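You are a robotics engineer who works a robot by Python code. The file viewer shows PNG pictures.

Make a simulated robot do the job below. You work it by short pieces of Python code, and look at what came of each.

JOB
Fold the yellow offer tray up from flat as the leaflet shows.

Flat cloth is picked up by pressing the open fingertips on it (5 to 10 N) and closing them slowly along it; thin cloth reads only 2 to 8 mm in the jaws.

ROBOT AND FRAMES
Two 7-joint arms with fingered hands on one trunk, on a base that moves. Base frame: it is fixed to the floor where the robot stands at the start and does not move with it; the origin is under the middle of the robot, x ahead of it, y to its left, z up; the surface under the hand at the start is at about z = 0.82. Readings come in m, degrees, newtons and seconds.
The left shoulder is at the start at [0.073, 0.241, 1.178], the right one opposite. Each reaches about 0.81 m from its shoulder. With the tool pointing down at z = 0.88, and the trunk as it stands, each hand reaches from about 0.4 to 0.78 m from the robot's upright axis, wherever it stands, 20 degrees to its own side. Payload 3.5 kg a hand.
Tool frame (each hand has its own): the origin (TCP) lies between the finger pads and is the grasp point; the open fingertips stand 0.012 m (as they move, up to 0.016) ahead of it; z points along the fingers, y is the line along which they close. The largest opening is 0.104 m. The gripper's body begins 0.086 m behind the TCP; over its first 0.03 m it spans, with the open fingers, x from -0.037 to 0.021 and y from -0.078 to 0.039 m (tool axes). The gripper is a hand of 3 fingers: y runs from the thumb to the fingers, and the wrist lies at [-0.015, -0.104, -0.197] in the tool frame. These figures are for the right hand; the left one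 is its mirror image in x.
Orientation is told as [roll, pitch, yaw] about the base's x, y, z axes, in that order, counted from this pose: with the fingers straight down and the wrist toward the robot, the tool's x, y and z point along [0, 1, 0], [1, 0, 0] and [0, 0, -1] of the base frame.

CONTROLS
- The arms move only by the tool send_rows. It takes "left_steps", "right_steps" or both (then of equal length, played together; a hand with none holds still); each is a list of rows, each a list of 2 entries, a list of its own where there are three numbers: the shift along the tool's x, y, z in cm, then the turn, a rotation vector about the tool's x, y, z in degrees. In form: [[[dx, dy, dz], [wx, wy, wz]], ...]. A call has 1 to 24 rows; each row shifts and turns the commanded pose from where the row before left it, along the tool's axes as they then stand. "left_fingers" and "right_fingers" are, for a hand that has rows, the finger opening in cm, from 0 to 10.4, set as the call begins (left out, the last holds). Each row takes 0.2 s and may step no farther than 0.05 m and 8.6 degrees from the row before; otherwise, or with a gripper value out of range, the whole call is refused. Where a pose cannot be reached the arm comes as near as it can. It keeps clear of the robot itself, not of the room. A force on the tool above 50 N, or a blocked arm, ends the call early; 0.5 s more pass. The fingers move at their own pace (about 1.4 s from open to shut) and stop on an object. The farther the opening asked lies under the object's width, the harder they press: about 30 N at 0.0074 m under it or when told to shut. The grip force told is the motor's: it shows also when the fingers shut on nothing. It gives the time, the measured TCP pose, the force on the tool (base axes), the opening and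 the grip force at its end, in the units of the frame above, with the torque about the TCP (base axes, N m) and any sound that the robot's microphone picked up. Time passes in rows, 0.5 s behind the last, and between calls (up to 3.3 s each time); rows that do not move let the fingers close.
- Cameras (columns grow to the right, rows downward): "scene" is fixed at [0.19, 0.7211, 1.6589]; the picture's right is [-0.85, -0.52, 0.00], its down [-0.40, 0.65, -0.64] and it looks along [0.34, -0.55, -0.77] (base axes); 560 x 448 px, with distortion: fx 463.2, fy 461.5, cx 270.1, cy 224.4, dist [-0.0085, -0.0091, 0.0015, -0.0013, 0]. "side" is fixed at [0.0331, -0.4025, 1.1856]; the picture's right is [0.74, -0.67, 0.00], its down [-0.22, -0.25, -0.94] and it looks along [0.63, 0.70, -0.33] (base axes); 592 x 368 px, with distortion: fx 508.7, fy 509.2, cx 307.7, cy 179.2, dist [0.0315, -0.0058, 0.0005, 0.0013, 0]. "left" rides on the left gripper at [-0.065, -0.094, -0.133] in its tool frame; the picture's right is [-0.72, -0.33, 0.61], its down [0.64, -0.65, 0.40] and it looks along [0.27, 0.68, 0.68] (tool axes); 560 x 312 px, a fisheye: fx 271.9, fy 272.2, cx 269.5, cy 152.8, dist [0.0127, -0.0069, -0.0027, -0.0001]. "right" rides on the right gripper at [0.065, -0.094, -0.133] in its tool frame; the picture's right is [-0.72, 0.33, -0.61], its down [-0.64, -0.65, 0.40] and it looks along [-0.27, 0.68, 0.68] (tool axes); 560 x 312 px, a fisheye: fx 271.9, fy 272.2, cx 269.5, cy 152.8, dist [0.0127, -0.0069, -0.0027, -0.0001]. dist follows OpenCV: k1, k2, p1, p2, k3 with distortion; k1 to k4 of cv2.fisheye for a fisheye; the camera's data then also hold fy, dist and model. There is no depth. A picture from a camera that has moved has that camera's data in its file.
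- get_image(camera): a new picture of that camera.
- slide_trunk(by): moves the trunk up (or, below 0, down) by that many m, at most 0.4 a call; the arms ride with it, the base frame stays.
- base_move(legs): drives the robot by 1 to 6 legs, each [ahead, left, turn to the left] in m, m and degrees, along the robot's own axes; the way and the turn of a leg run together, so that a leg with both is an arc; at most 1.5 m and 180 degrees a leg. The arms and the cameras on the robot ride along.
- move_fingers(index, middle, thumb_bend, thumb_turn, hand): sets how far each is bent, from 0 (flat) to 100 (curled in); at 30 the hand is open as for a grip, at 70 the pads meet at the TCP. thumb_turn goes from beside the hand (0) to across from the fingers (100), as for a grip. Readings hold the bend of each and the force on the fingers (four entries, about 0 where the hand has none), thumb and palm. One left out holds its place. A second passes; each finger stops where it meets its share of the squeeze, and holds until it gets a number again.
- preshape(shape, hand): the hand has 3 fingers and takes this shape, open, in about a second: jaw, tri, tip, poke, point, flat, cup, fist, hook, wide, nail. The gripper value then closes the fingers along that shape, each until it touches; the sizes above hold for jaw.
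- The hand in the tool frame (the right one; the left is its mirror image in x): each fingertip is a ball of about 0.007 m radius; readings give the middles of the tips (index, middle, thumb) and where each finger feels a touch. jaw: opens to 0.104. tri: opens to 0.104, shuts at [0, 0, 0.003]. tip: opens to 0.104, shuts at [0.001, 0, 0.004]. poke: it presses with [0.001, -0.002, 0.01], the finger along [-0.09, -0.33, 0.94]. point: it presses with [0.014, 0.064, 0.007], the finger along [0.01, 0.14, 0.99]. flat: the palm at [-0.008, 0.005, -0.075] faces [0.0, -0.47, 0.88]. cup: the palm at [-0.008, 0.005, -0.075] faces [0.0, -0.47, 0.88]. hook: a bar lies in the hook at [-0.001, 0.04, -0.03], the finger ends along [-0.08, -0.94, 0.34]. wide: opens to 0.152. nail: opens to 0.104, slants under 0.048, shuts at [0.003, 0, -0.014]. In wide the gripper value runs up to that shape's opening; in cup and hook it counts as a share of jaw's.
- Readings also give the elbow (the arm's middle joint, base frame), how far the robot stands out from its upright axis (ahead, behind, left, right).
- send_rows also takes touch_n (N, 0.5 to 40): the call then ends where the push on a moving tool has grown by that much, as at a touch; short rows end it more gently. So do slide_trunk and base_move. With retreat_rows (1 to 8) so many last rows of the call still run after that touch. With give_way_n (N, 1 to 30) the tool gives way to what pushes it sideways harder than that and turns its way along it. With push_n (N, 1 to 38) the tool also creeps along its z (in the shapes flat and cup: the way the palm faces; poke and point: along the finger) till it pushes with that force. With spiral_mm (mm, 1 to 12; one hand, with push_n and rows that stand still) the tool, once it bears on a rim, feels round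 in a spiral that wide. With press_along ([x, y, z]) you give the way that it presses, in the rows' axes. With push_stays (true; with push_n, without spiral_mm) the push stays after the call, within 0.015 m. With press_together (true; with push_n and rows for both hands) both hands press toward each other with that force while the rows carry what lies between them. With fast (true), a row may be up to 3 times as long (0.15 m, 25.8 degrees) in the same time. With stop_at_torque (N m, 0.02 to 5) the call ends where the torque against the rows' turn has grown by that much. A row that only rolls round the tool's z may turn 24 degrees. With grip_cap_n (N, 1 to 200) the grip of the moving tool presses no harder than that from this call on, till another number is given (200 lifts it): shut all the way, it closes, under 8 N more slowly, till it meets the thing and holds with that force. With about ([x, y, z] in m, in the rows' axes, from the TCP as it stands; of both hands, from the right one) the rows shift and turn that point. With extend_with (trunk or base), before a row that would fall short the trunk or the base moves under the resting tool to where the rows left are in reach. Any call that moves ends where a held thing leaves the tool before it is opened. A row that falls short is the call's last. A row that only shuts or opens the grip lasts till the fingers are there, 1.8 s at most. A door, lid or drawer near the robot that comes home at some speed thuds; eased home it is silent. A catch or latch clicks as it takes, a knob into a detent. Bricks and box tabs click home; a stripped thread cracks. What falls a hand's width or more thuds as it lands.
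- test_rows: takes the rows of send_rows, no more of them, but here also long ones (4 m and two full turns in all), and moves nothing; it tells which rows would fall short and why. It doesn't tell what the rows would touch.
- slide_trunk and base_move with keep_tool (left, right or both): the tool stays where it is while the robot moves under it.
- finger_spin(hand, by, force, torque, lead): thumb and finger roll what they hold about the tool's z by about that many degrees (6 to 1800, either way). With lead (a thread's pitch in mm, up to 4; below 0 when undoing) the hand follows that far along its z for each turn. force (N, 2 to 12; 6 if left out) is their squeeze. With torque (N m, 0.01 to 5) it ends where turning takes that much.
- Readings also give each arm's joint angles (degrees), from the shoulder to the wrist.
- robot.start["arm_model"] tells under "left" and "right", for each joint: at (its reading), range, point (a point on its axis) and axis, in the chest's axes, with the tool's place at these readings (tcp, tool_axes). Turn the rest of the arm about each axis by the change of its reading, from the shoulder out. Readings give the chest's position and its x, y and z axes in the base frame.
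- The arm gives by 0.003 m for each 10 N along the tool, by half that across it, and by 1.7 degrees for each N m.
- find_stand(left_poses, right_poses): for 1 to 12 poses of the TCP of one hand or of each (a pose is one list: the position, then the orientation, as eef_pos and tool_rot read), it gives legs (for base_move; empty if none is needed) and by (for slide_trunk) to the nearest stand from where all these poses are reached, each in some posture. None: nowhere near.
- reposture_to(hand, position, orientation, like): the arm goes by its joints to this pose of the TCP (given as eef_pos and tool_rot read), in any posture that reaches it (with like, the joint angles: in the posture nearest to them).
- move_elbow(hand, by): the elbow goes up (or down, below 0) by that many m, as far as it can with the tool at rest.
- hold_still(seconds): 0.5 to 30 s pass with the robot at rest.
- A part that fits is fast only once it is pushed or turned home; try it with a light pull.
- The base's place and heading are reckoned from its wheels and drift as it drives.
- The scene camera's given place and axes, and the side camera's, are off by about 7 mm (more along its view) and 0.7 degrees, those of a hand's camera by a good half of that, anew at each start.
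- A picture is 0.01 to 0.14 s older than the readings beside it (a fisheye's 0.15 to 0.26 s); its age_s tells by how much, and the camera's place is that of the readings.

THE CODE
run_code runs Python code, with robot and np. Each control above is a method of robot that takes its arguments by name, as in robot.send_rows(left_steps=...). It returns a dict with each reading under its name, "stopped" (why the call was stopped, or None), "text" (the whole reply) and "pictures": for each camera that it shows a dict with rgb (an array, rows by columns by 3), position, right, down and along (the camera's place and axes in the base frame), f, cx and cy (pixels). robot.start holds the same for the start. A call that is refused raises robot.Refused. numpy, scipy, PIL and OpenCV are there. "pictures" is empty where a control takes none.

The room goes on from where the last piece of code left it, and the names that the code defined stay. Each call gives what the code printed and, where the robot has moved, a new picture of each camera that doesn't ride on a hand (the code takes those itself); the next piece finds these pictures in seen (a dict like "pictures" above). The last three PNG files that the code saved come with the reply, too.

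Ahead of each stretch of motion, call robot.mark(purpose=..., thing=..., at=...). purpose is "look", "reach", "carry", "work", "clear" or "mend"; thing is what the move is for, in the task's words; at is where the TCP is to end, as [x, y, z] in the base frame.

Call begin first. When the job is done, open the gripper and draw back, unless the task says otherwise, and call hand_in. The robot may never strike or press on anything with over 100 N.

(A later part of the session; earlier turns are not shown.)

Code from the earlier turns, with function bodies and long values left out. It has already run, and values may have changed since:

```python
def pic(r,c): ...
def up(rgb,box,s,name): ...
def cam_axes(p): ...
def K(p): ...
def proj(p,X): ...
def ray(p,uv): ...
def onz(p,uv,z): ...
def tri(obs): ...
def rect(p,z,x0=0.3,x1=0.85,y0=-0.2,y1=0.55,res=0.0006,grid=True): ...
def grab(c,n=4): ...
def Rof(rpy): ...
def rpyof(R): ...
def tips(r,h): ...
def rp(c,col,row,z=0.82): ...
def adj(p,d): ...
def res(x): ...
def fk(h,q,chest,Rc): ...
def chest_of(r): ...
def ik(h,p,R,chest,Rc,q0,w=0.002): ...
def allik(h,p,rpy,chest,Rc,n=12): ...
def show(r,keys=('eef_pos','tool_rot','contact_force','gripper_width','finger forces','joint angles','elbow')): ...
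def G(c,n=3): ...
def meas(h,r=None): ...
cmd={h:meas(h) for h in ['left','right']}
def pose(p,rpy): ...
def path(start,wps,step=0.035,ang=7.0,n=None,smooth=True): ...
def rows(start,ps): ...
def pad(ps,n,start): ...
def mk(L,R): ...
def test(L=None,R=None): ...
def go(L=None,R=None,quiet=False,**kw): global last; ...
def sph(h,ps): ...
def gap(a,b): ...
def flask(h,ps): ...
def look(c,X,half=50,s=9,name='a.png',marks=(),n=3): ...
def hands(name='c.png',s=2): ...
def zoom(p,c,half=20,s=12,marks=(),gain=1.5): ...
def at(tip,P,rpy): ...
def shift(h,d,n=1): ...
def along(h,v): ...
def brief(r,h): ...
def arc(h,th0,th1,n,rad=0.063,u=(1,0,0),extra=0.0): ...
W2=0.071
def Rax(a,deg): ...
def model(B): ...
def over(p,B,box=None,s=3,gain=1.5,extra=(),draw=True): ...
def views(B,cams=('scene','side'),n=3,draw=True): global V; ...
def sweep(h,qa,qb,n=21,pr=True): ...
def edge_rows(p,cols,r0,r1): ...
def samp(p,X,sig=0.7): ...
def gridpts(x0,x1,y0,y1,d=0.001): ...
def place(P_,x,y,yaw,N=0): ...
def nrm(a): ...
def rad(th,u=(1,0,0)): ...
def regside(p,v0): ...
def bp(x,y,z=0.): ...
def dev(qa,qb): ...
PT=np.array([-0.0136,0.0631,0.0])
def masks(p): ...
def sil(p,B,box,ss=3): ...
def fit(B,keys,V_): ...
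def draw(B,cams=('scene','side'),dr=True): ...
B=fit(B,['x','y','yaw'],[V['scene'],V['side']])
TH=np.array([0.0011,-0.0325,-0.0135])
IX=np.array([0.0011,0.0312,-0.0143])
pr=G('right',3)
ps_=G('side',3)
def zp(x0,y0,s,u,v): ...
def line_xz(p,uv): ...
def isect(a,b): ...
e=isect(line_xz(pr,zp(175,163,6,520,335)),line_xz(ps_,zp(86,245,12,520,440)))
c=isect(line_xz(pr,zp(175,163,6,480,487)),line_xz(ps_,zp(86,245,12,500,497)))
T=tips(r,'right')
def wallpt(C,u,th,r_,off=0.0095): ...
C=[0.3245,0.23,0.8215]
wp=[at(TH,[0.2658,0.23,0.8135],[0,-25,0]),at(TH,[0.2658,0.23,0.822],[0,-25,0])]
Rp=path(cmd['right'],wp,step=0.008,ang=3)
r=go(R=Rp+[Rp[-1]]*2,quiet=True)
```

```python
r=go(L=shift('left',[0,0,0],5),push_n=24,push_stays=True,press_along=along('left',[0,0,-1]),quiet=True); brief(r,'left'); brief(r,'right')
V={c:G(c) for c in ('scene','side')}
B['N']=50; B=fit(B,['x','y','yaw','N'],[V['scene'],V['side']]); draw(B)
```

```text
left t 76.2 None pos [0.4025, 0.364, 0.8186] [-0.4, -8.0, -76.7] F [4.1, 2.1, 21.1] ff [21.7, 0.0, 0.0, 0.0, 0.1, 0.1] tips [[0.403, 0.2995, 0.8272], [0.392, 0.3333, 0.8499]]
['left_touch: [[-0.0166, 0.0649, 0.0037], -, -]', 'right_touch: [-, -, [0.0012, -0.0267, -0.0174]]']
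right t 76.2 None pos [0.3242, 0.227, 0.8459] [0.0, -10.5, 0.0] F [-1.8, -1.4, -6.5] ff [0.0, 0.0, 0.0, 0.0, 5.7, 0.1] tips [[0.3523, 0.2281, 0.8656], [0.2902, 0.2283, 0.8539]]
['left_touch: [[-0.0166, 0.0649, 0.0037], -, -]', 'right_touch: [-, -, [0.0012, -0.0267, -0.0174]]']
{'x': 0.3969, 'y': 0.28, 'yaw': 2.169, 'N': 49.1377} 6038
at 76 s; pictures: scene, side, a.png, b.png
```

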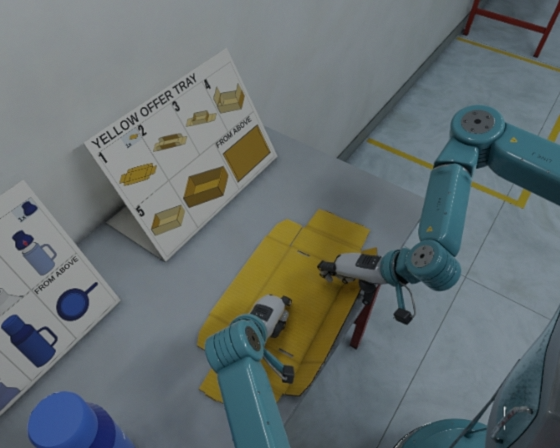

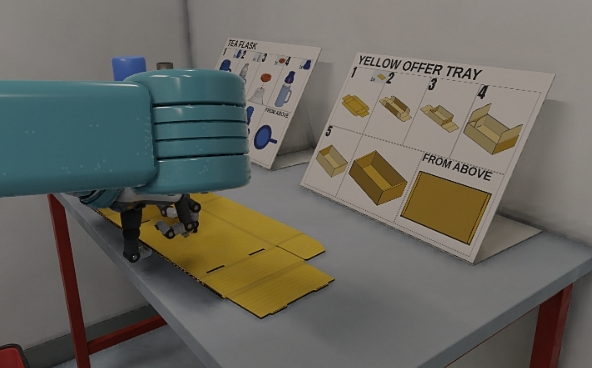

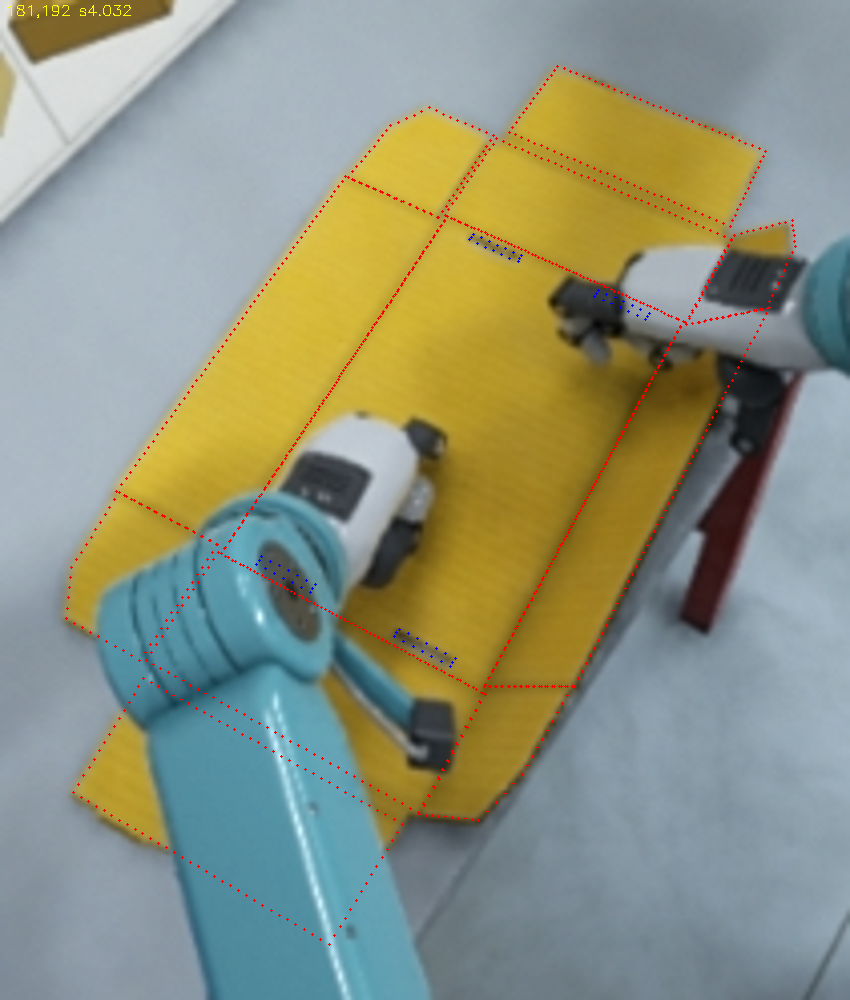

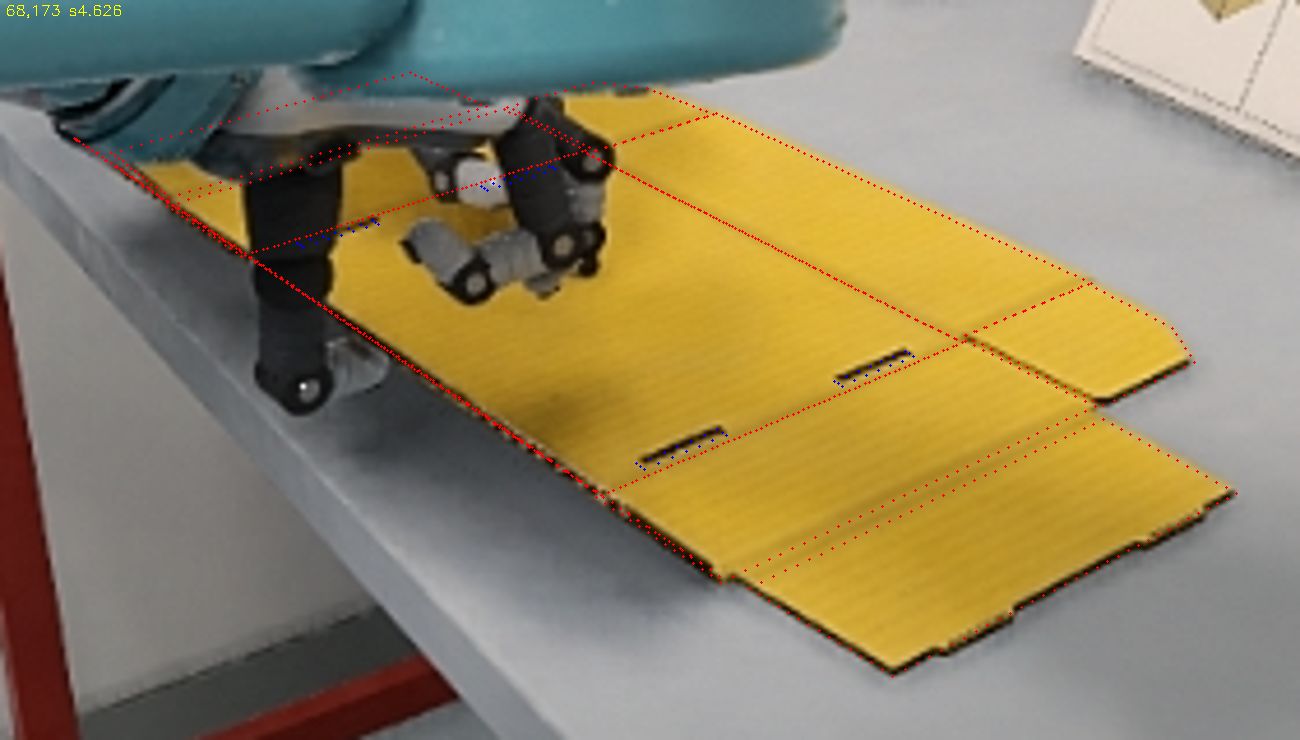

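```python
C=[0.3305,0.23,0.8215]
robot.mark(purpose='work',thing='yellow offer tray: fold the near long wall up',at=[0.367,0.23,0.861])
cmd['right']=meas('right'); cmd['right']=(cmd['right'][0]+[0,0,0.002],cmd['right'][1])
wp=[at(TH,wallpt(C,[1,0,0],th,r_,0.009),[0,pt,1]) for th,r_,pt in [(62,.050,-8),(75,.051,-5),(90,.052,-2),(107,.052,0)]]
Rp=path(cmd['right'],wp,step=0.007,ang=3)
r=go(R=Rp+[Rp[-1]]*2,quiet=True); brief(r,'right'); brief(r,'left')
V={c:G(c) for c in ('scene','side','right')}
B['N']=100; B=fit(B,['x','y','yaw','N'],[V['scene'],V['side']]); draw(B,('scene','side','right'))
```

```text
right t 78.3 None pos [0.3663, 0.231, 0.8616] [0.2, 0.2, 1.5] F [-4.5, 1.0, -0.3] ff [0.0, 0.0, 0.0, 0.0, 4.3, 0.0] tips [[0.3975, 0.2329, 0.8758], [0.3343, 0.2314, 0.8758]]
['left_touch: [[-0.0147, 0.065, 0.0042], -, -]', 'right_touch: [-, -, [-0.0008, -0.0258, -0.0072]]']
left t 78.3 None pos [0.4022, 0.3635, 0.8185] [-0.5, -8.5, -76.6] F [4.1, 1.8, 24.5] ff [23.6, 0.0, 0.0, 0.0, 0.0, 0.1] tips [[0.4027, 0.2997, 0.8287], [0.3917, 0.3331, 0.8501]]
['left_touch: [[-0.0147, 0.065, 0.0042], -, -]', 'right_touch: [-, -, [-0.0008, -0.0258, -0.0072]]']
{'x': 0.3966, 'y': 0.2798, 'yaw': 2.2394, 'N': 105.809} 5360
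at 78 s; pictures: scene, side, a.png, b.png, c.png
```

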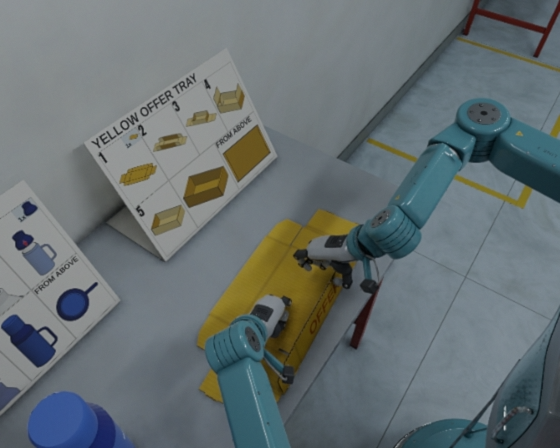

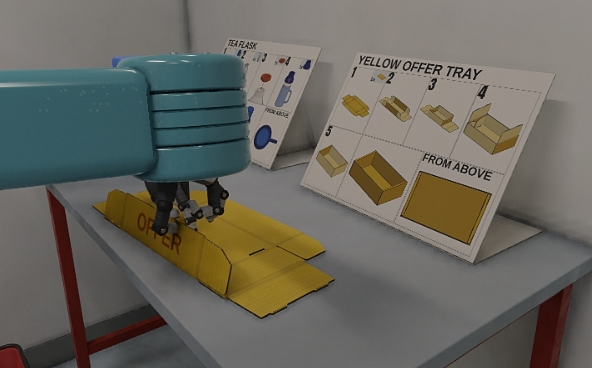

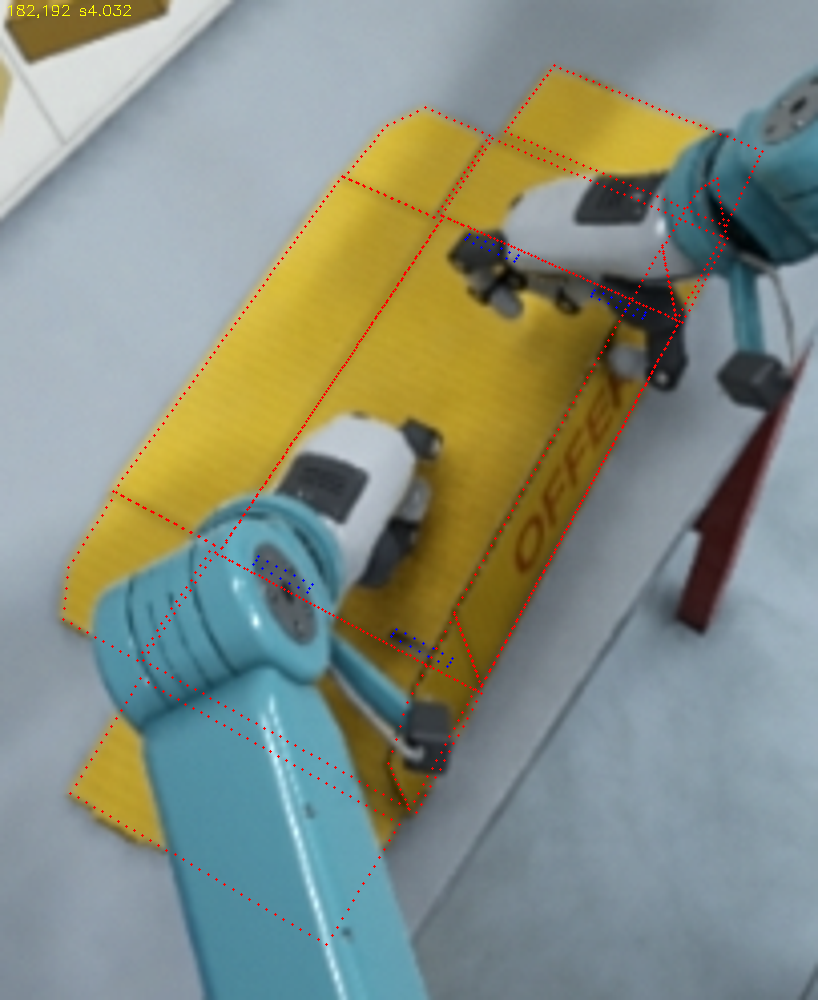

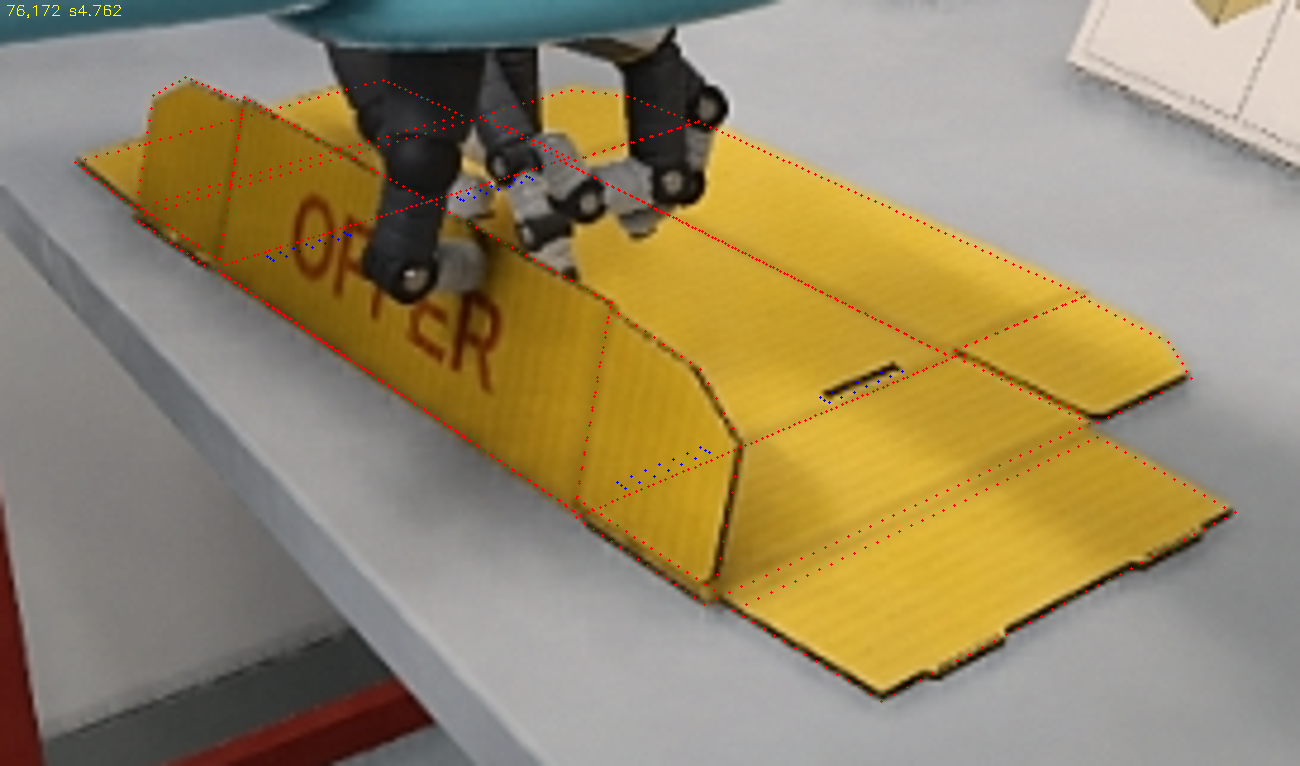

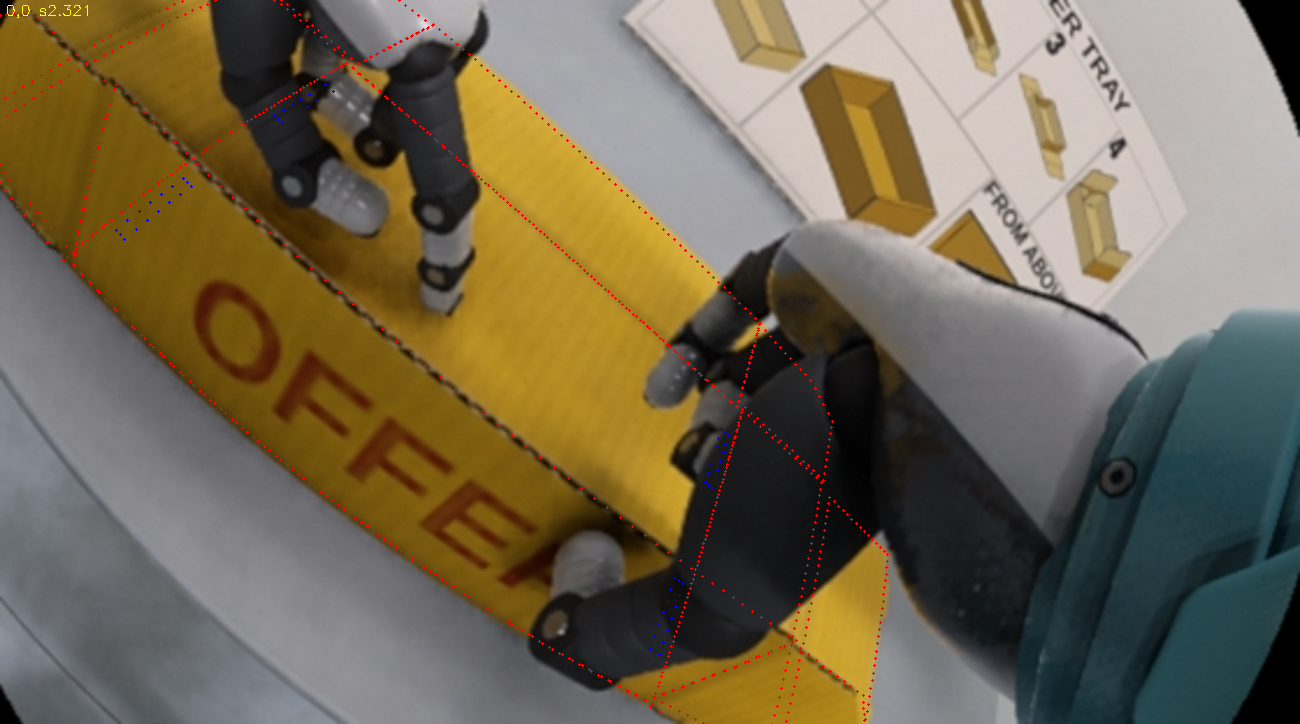

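```python
wp=[at(TH,wallpt(C,[1,0,0],th,r_,0.009),[0,pt,1.5]) for th,r_,pt in [(95,.052,0),(84,.051,0)]]
Rp=path(cmd['right'],wp,step=0.009,ang=3)
r=go(R=Rp+[Rp[-1]]*3,quiet=True); brief(r,'right')
V={c:G(c) for c in ('scene','side')}
B['N']=88; B=fit(B,['x','y','yaw','N'],[V['scene'],V['side']]); draw(B,('side',))
```

```text
right t 79.8 None pos [0.3459, 0.2298, 0.8586] [0.1, 0.2, 1.5] F [-2.1, -0.1, 0.5] ff [0.0, 0.1, 0.0, 0.0, 2.0, 0.1] tips [[0.3771, 0.2317, 0.8728], [0.3141, 0.2289, 0.8726]]
['left_touch: [[-0.0165, 0.066, 0.0037], -, -]', 'right_touch: [-, -, [0.0001, -0.0258, -0.0151]]']
{'x': 0.3965, 'y': 0.2796, 'yaw': 2.2767, 'N': 84.4193} 5383
at 80 s; pictures: scene, side, a.png
```

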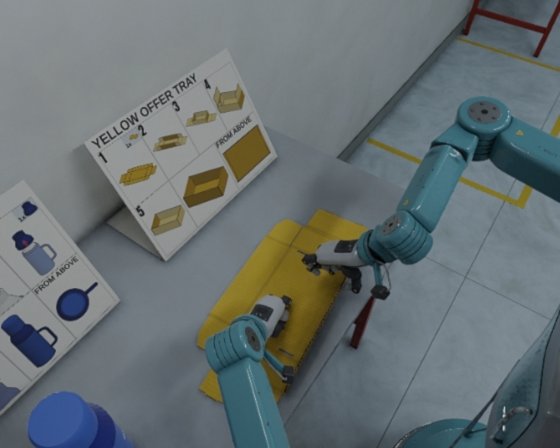

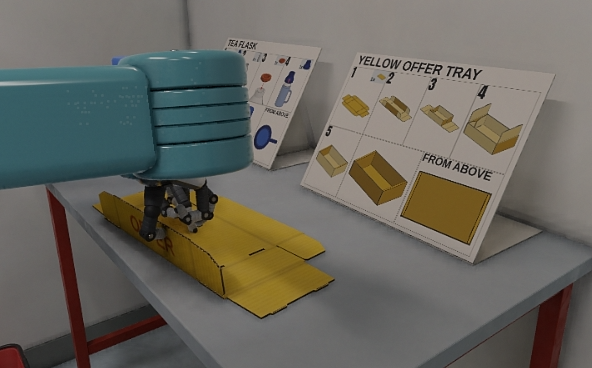

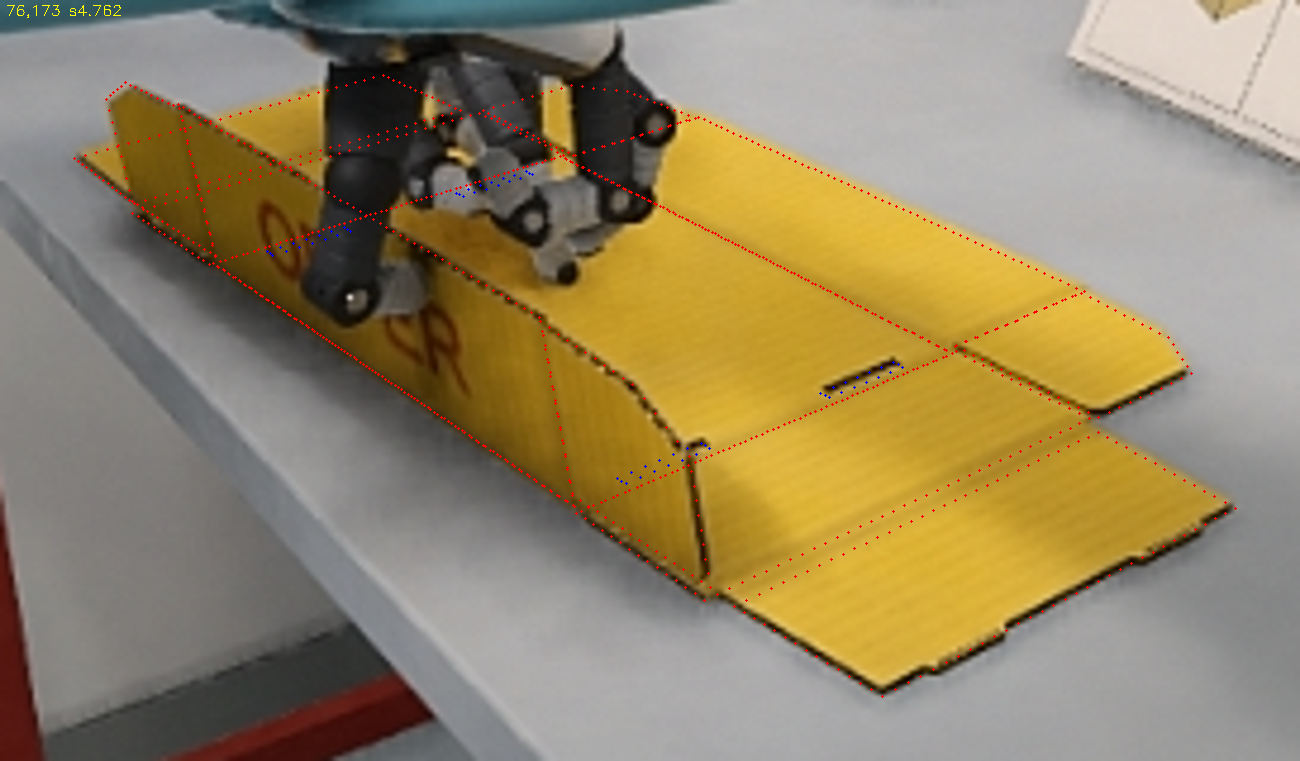

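```python
wp=[at(TH,wallpt(C,[1,0,0],th,r_,0.009),[0,pt,2]) for th,r_,pt in [(100,.052,0),(115,.052,0),(128,.052,0),(139,.052,0)]]
Rp=path(cmd['right'],wp,step=0.009,ang=3)
r=go(R=Rp+[Rp[-1]]*3,quiet=True); brief(r,'right'); brief(r,'left')
V={c:G(c) for c in ('scene','side','right')}
B['N']=138; B=fit(B,['N'],[V['scene'],V['side']]); draw(B,('side','right'))
```

```text
right t 82.1 None pos [0.3919, 0.2325, 0.8514] [0.2, 0.5, 2.0] F [-8.0, -1.7, 3.4] ff [0.0, 0.0, 0.1, 0.1, 8.6, 0.0] tips [[0.4232, 0.2346, 0.8654], [0.3601, 0.2313, 0.8656]]
['left_touch: [[-0.016, 0.0646, 0.0036], -, -]', 'right_touch: [-, -, [-0.0034, -0.0274, -0.0061]]']
left t 82.1 None pos [0.4015, 0.3639, 0.818] [-0.2, -8.5, -76.6] F [5.2, 1.2, 23.0] ff [22.9, 0.0, 0.0, 0.0, 0.1, 0.0] tips [[0.4036, 0.3, 0.8271], [0.3909, 0.3335, 0.8495]]
['left_touch: [[-0.016, 0.0646, 0.0036], -, -]', 'right_touch: [-, -, [-0.0034, -0.0274, -0.0061]]']
{'x': 0.3965, 'y': 0.2796, 'yaw': 2.2767, 'N': 131.4375} 5195
at 82 s; pictures: scene, side, a.png, b.png
```

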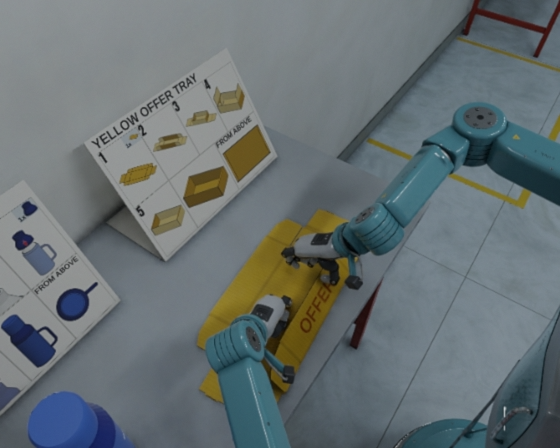

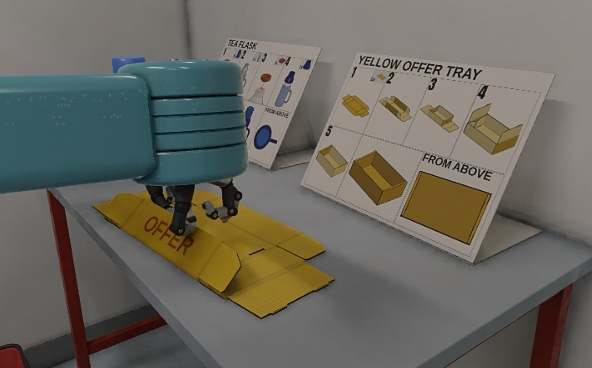

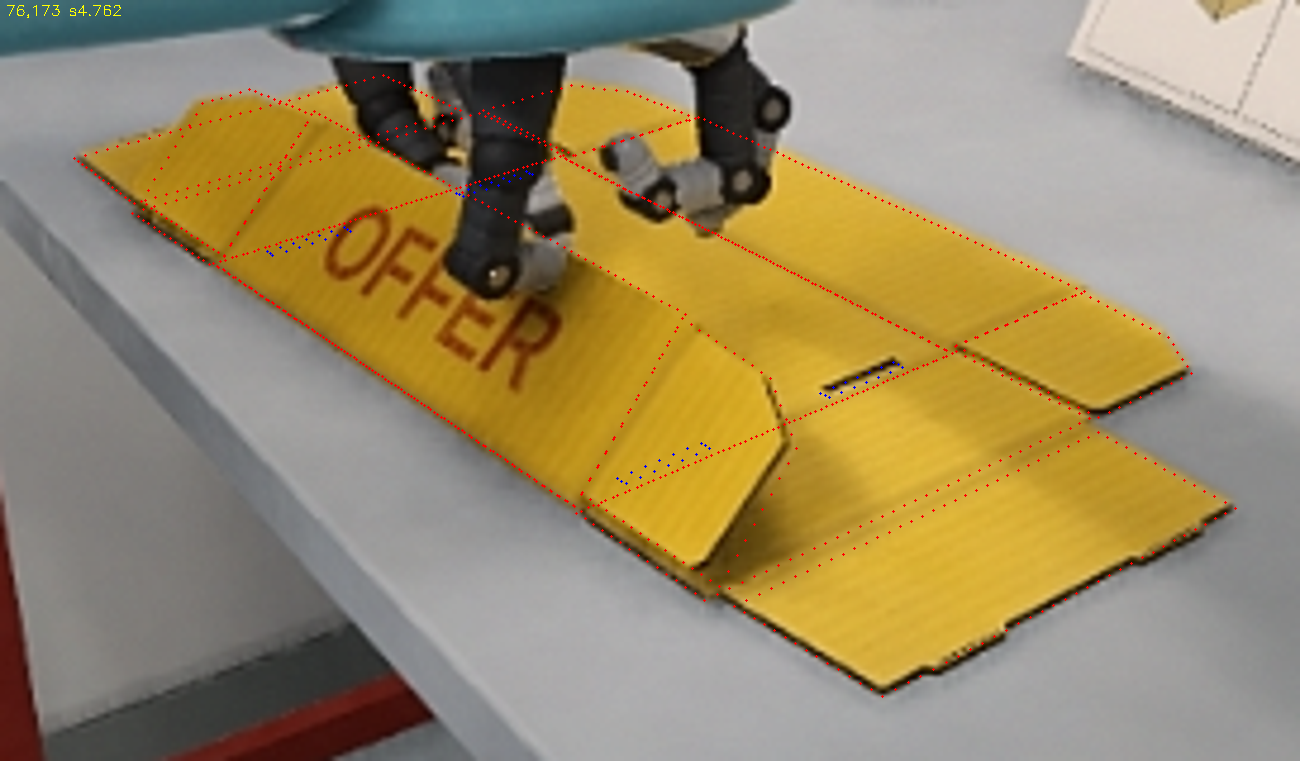

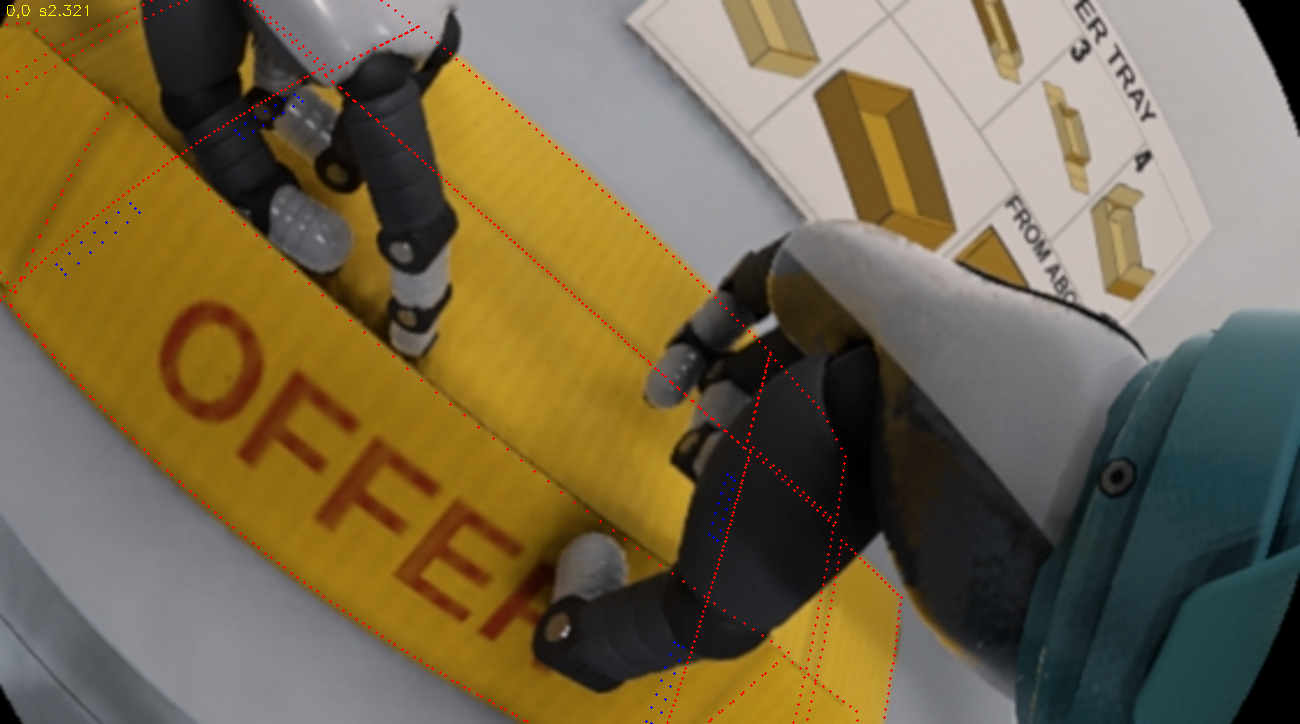

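```python
wp=[at(TH,wallpt(C,[1,0,0],th,r_,0.009),[0,pt,2]) for th,r_,pt in [(122,.052,0),(105,.051,0),(90,.049,0)]]+[pose([0.328,0.231,0.852],[0,0,2])]
Rp=path(cmd['right'],wp,step=0.014,ang=3)
r=go(R=Rp+[Rp[-1]]*2,quiet=True); brief(r,'right')
V={c:G(c) for c in ('scene','side','right')}
B['N']=85; B=fit(B,['x','y','yaw','N','NR','NL'],[V['scene'],V['side']]); draw(B,('side','scene'))
```

```text
right t 84.2 None pos [0.3258, 0.2311, 0.852] [0.2, 0.3, 2.0] F [1.1, -0.8, -0.4] ff [0.0, 0.0, 0.0, 0.0, 0.1, 0.0] tips [[0.357, 0.2332, 0.8661], [0.295, 0.2311, 0.8654]]
['left_touch: [[-0.0167, 0.0641, 0.0043], -, -]']
{'x': 0.3965, 'y': 0.28, 'yaw': 2.1717, 'N': 71.2842, 'NR': 14.548, 'NL': -1.7846} 5198
at 84 s; pictures: scene, side, a.png, b.png
```

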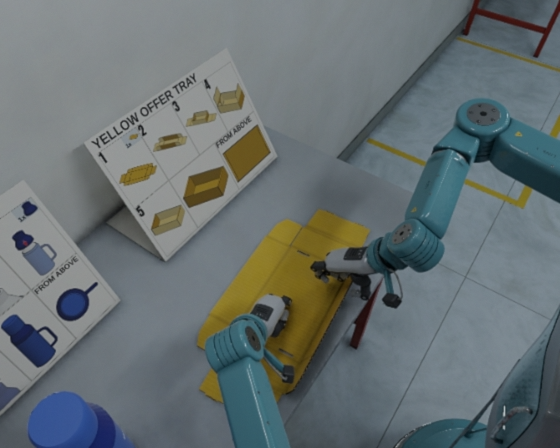

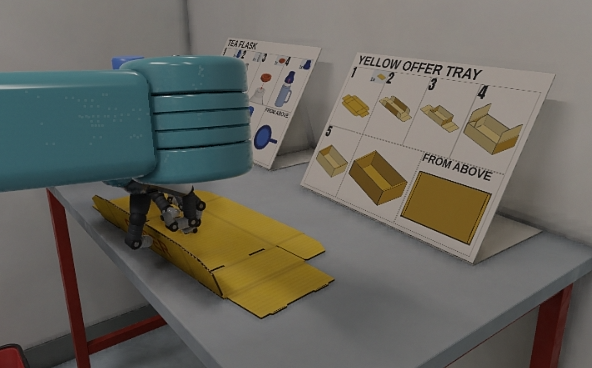

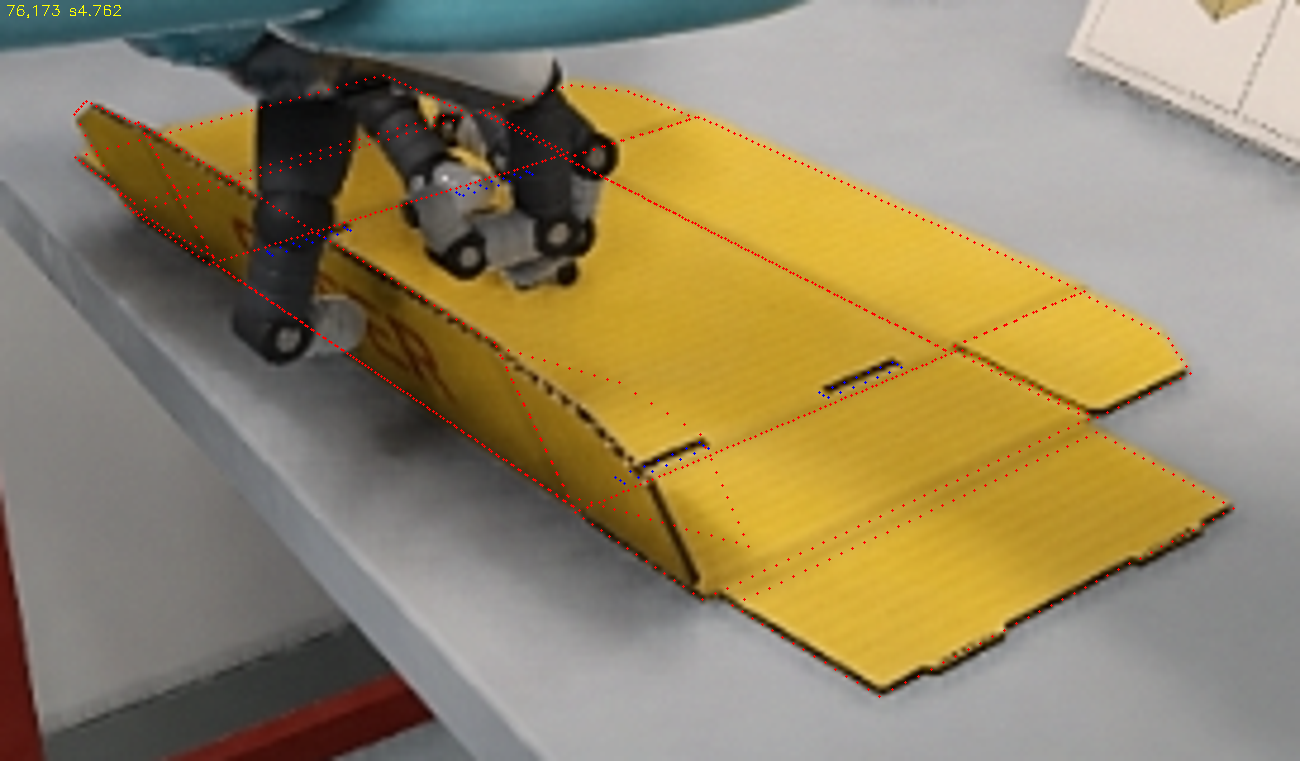

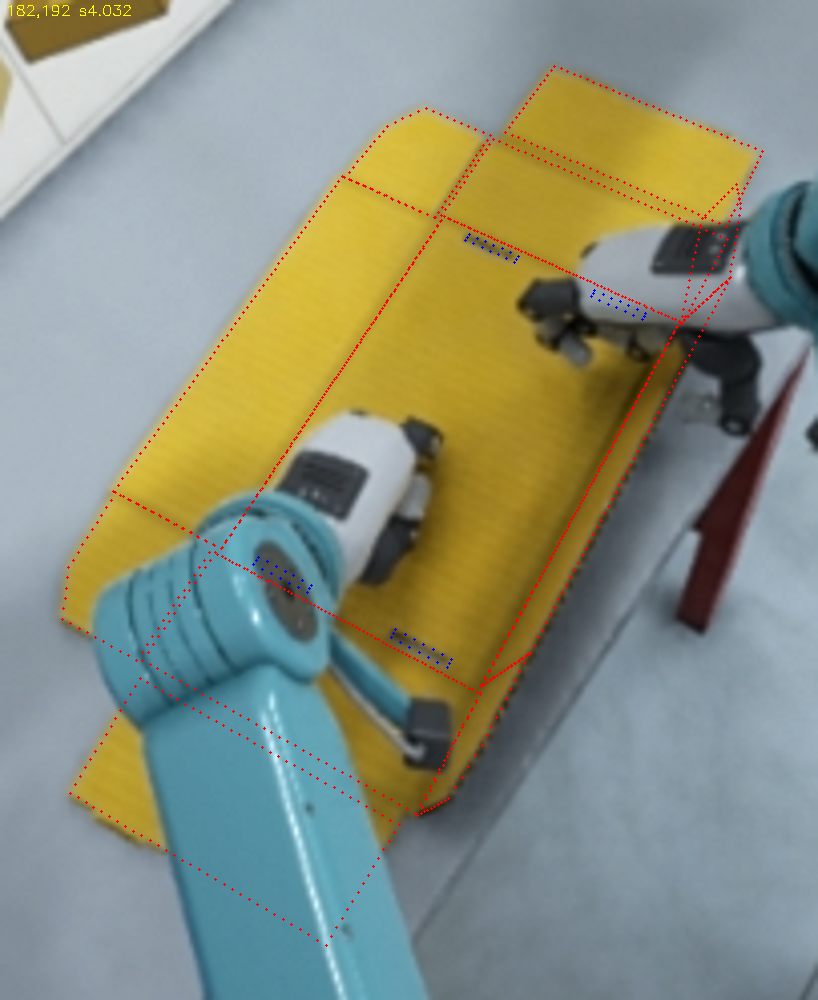

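```python
B['NR']=0;B['NL']=0
robot.mark(purpose='work',thing='yellow offer tray: tip it by the near wall to raise the far edge',at=[0.257,0.231,0.841])
wp=[at(IX,wallpt(C,[1,0,0],th,r_,-0.009)+[0,0.002,0],[0,0,2]) for th,r_ in [(76,.053),(60,.053),(44,.053),(28,.052)]]
Rp=path(cmd['right'],wp,step=0.011,ang=3)
print(robot.test_rows(**mk(None,Rp))['text'])
r=go(R=Rp+[Rp[-1]]*2,quiet=True); brief(r,'right')
V={c:G(c) for c in ('scene','side','right')}
B['N']=28; B=fit(B,['x','y','yaw','N'],[V['scene'],V['side']]); draw(B,('side','scene'))
```

```text
every row is in reach
right fingertips at the last pose, as now bent (base frame): [[0.288, 0.233, 0.854], [0.254, 0.221, 0.887], [0.226, 0.23, 0.854]]
right t 86.6 None pos [0.2587, 0.232, 0.8404] [0.2, 0.2, 2.0] F [1.9, 0.9, 1.3] ff [1.9, 0.0, 0.0, 0.0, 0.1, 0.1] tips [[0.291, 0.2341, 0.8538], [0.2278, 0.232, 0.8537]]
['left_touch: [[-0.0157, 0.0647, 0.0041], -, -]', 'right_touch: [[0.0043, 0.0295, -0.0065], -, -]']
{'x': 0.3973, 'y': 0.2796, 'yaw': 2.1196, 'N': 29.0135, 'NR': 0, 'NL': 0} 6620
at 87 s; pictures: scene, side, a.png, b.png
```

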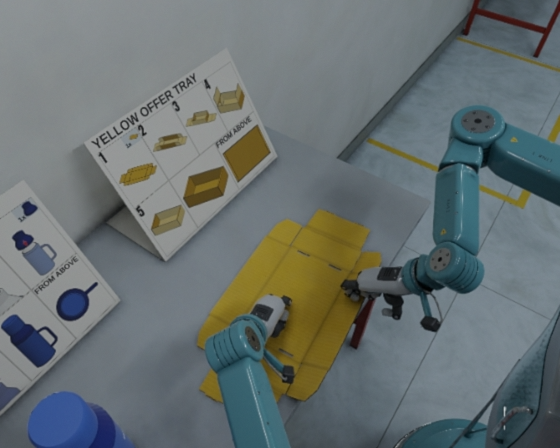

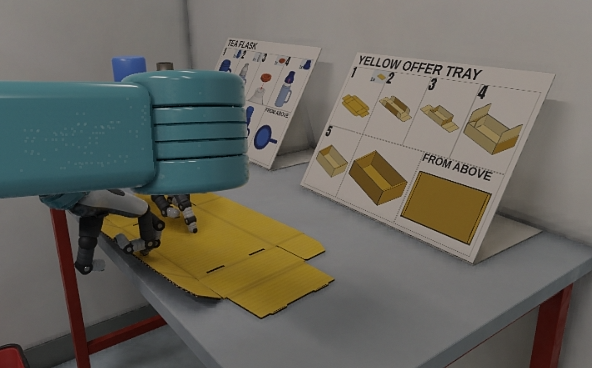

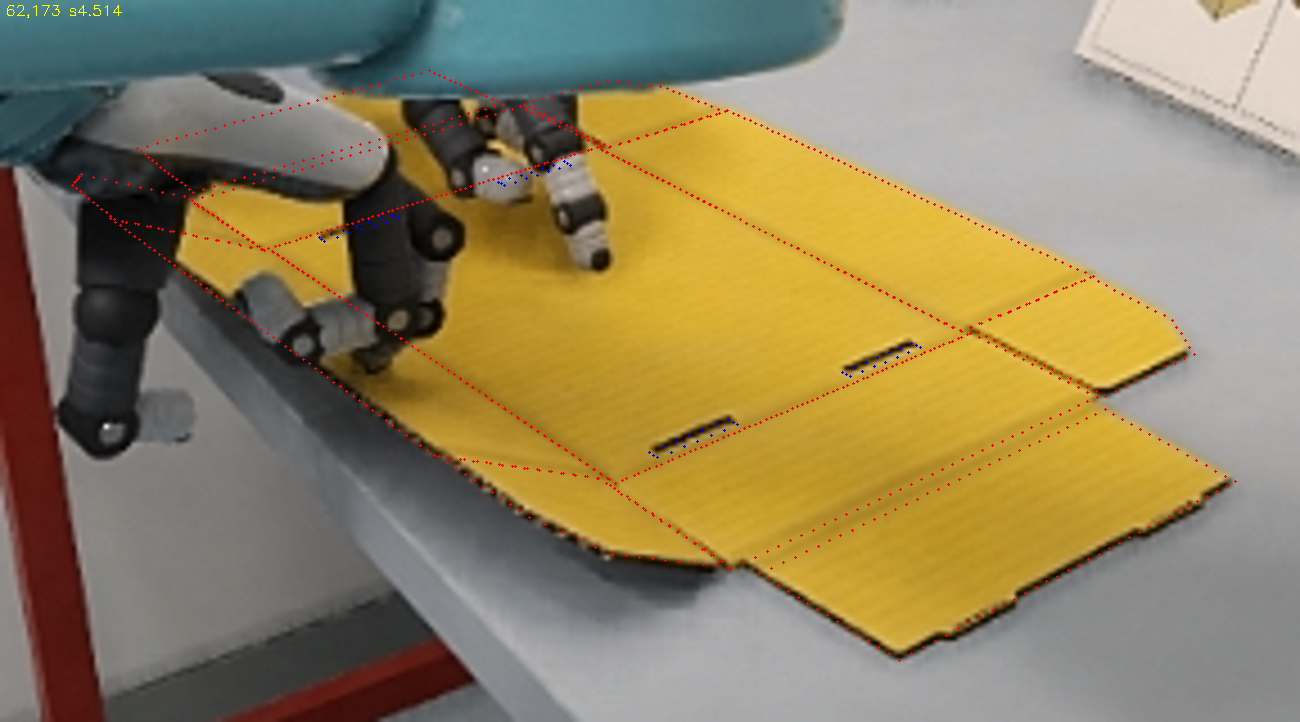

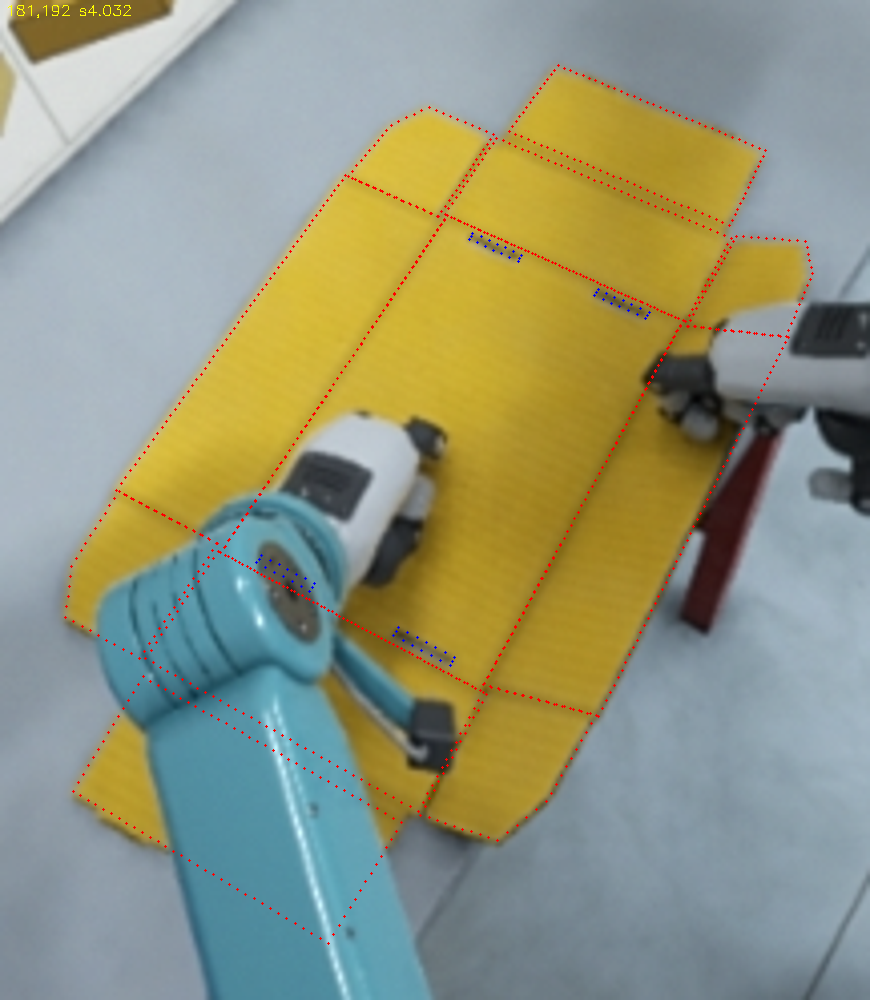

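```python
robot.mark(purpose='reach',thing='yellow offer tray: far long wall',at=[0.45,0.35,0.96])
cmd['left']=meas('left'); cmd['left']=(cmd['left'][0]-[0,0,0.006],cmd['left'][1]); t0=cmd['left'][0]+cmd['left'][1]@PT
a=path(cmd['left'],[at(PT,t0+[-0.002,0,0.025],[0,-7,-76]),at(PT,t0+[-0.006,0.002,0.055],[0,-6,-72])],step=0.012)
b=path(a[-1],[at(PT,[0.43,0.315,0.93],[0,-2,-45]),pose([0.45,0.335,0.965],[0,4,-15])],step=0.03,ang=8)
print(len(a+b),robot.test_rows(**mk(a+b,None))['text'], min(gap(x,cmd['right']) for x in a+b))
r=go(L=a+b); brief(r,'right')
def model_t(B):
    M=model0(B)
    if B.get('tip',0):
        Rz=Rax([0,0,1],B['yaw']); o=np.array([B['x'],B['y'],B.get('z',0.8224)])+Rz@[-W2,0,0]; Rt=Rax(Rz@[0,-1,0],B['tip'])
        M={k:(v-o)@Rt.T+o for k,v in M.items()}
    return M
model0=model; model=model_t
V={c:G(c) for c in ('scene','side','left')}
B['tip']=22; B['N']=51; draw(B,('side','scene','left'))
```

```text
15 every row is in reach
left fingertips at the last pose, as now bent (base frame): [[0.503, 0.299, 0.944], [0.448, 0.335, 1.01], [0.474, 0.301, 0.974]] (np.float64(0.121), (8, 8))
left err mm [ -1.6  -7.3 -12.3] deg [ 3.7  0.9 -0.6]
t 90.1 stopped None
  left {'eef_pos': [0.4484, 0.3277, 0.9527], 'tool_rot': [3.4, 5.8, -15.3], 'contact_force': [0.1, -0.5, -0.5], 'gripper_width': 0.0001, 'finger forces': [0.0, 0.0, 0.0, 0.0, 0.0, 0.0], 'joint angles': [95.9, 17.2, -70.4, 82.3, 56.8, -86.5, 42.8], 'elbow': [0.2181, 0.5771, 1.0863]}
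  right {'eef_pos': [0.259, 0.2322, 0.8413], 'tool_rot': [0.2, 0.3, 2.0], 'contact_force': [0.2, -0.5, 1.5], 'gripper_width': 0.0479, 'finger forces': [0.9, 0.1, 0.1, 0.0, 0.0, 0.0], 'joint angles': [99.9, 22.2, -103.5, 129.5, 44.0, -92.2, 109.4], 'elbow': [0.2159, -0.0548, 1.0895]}
   > left joints allow a turn about the tool's z of: [80.0, -90.0]
right t 90.1 None pos [0.259, 0.2322, 0.8413] [0.2, 0.3, 2.0] F [0.2, -0.5, 1.5] ff [0.9, 0.1, 0.1, 0.0, 0.0, 0.0] tips [[0.2901, 0.2347, 0.8534], [0.2282, 0.2322, 0.8547]]
['right_touch: [[0.0043, 0.0295, -0.0051], -, -]']
at 90 s; pictures: scene, side, a.png, b.png, c.png
```

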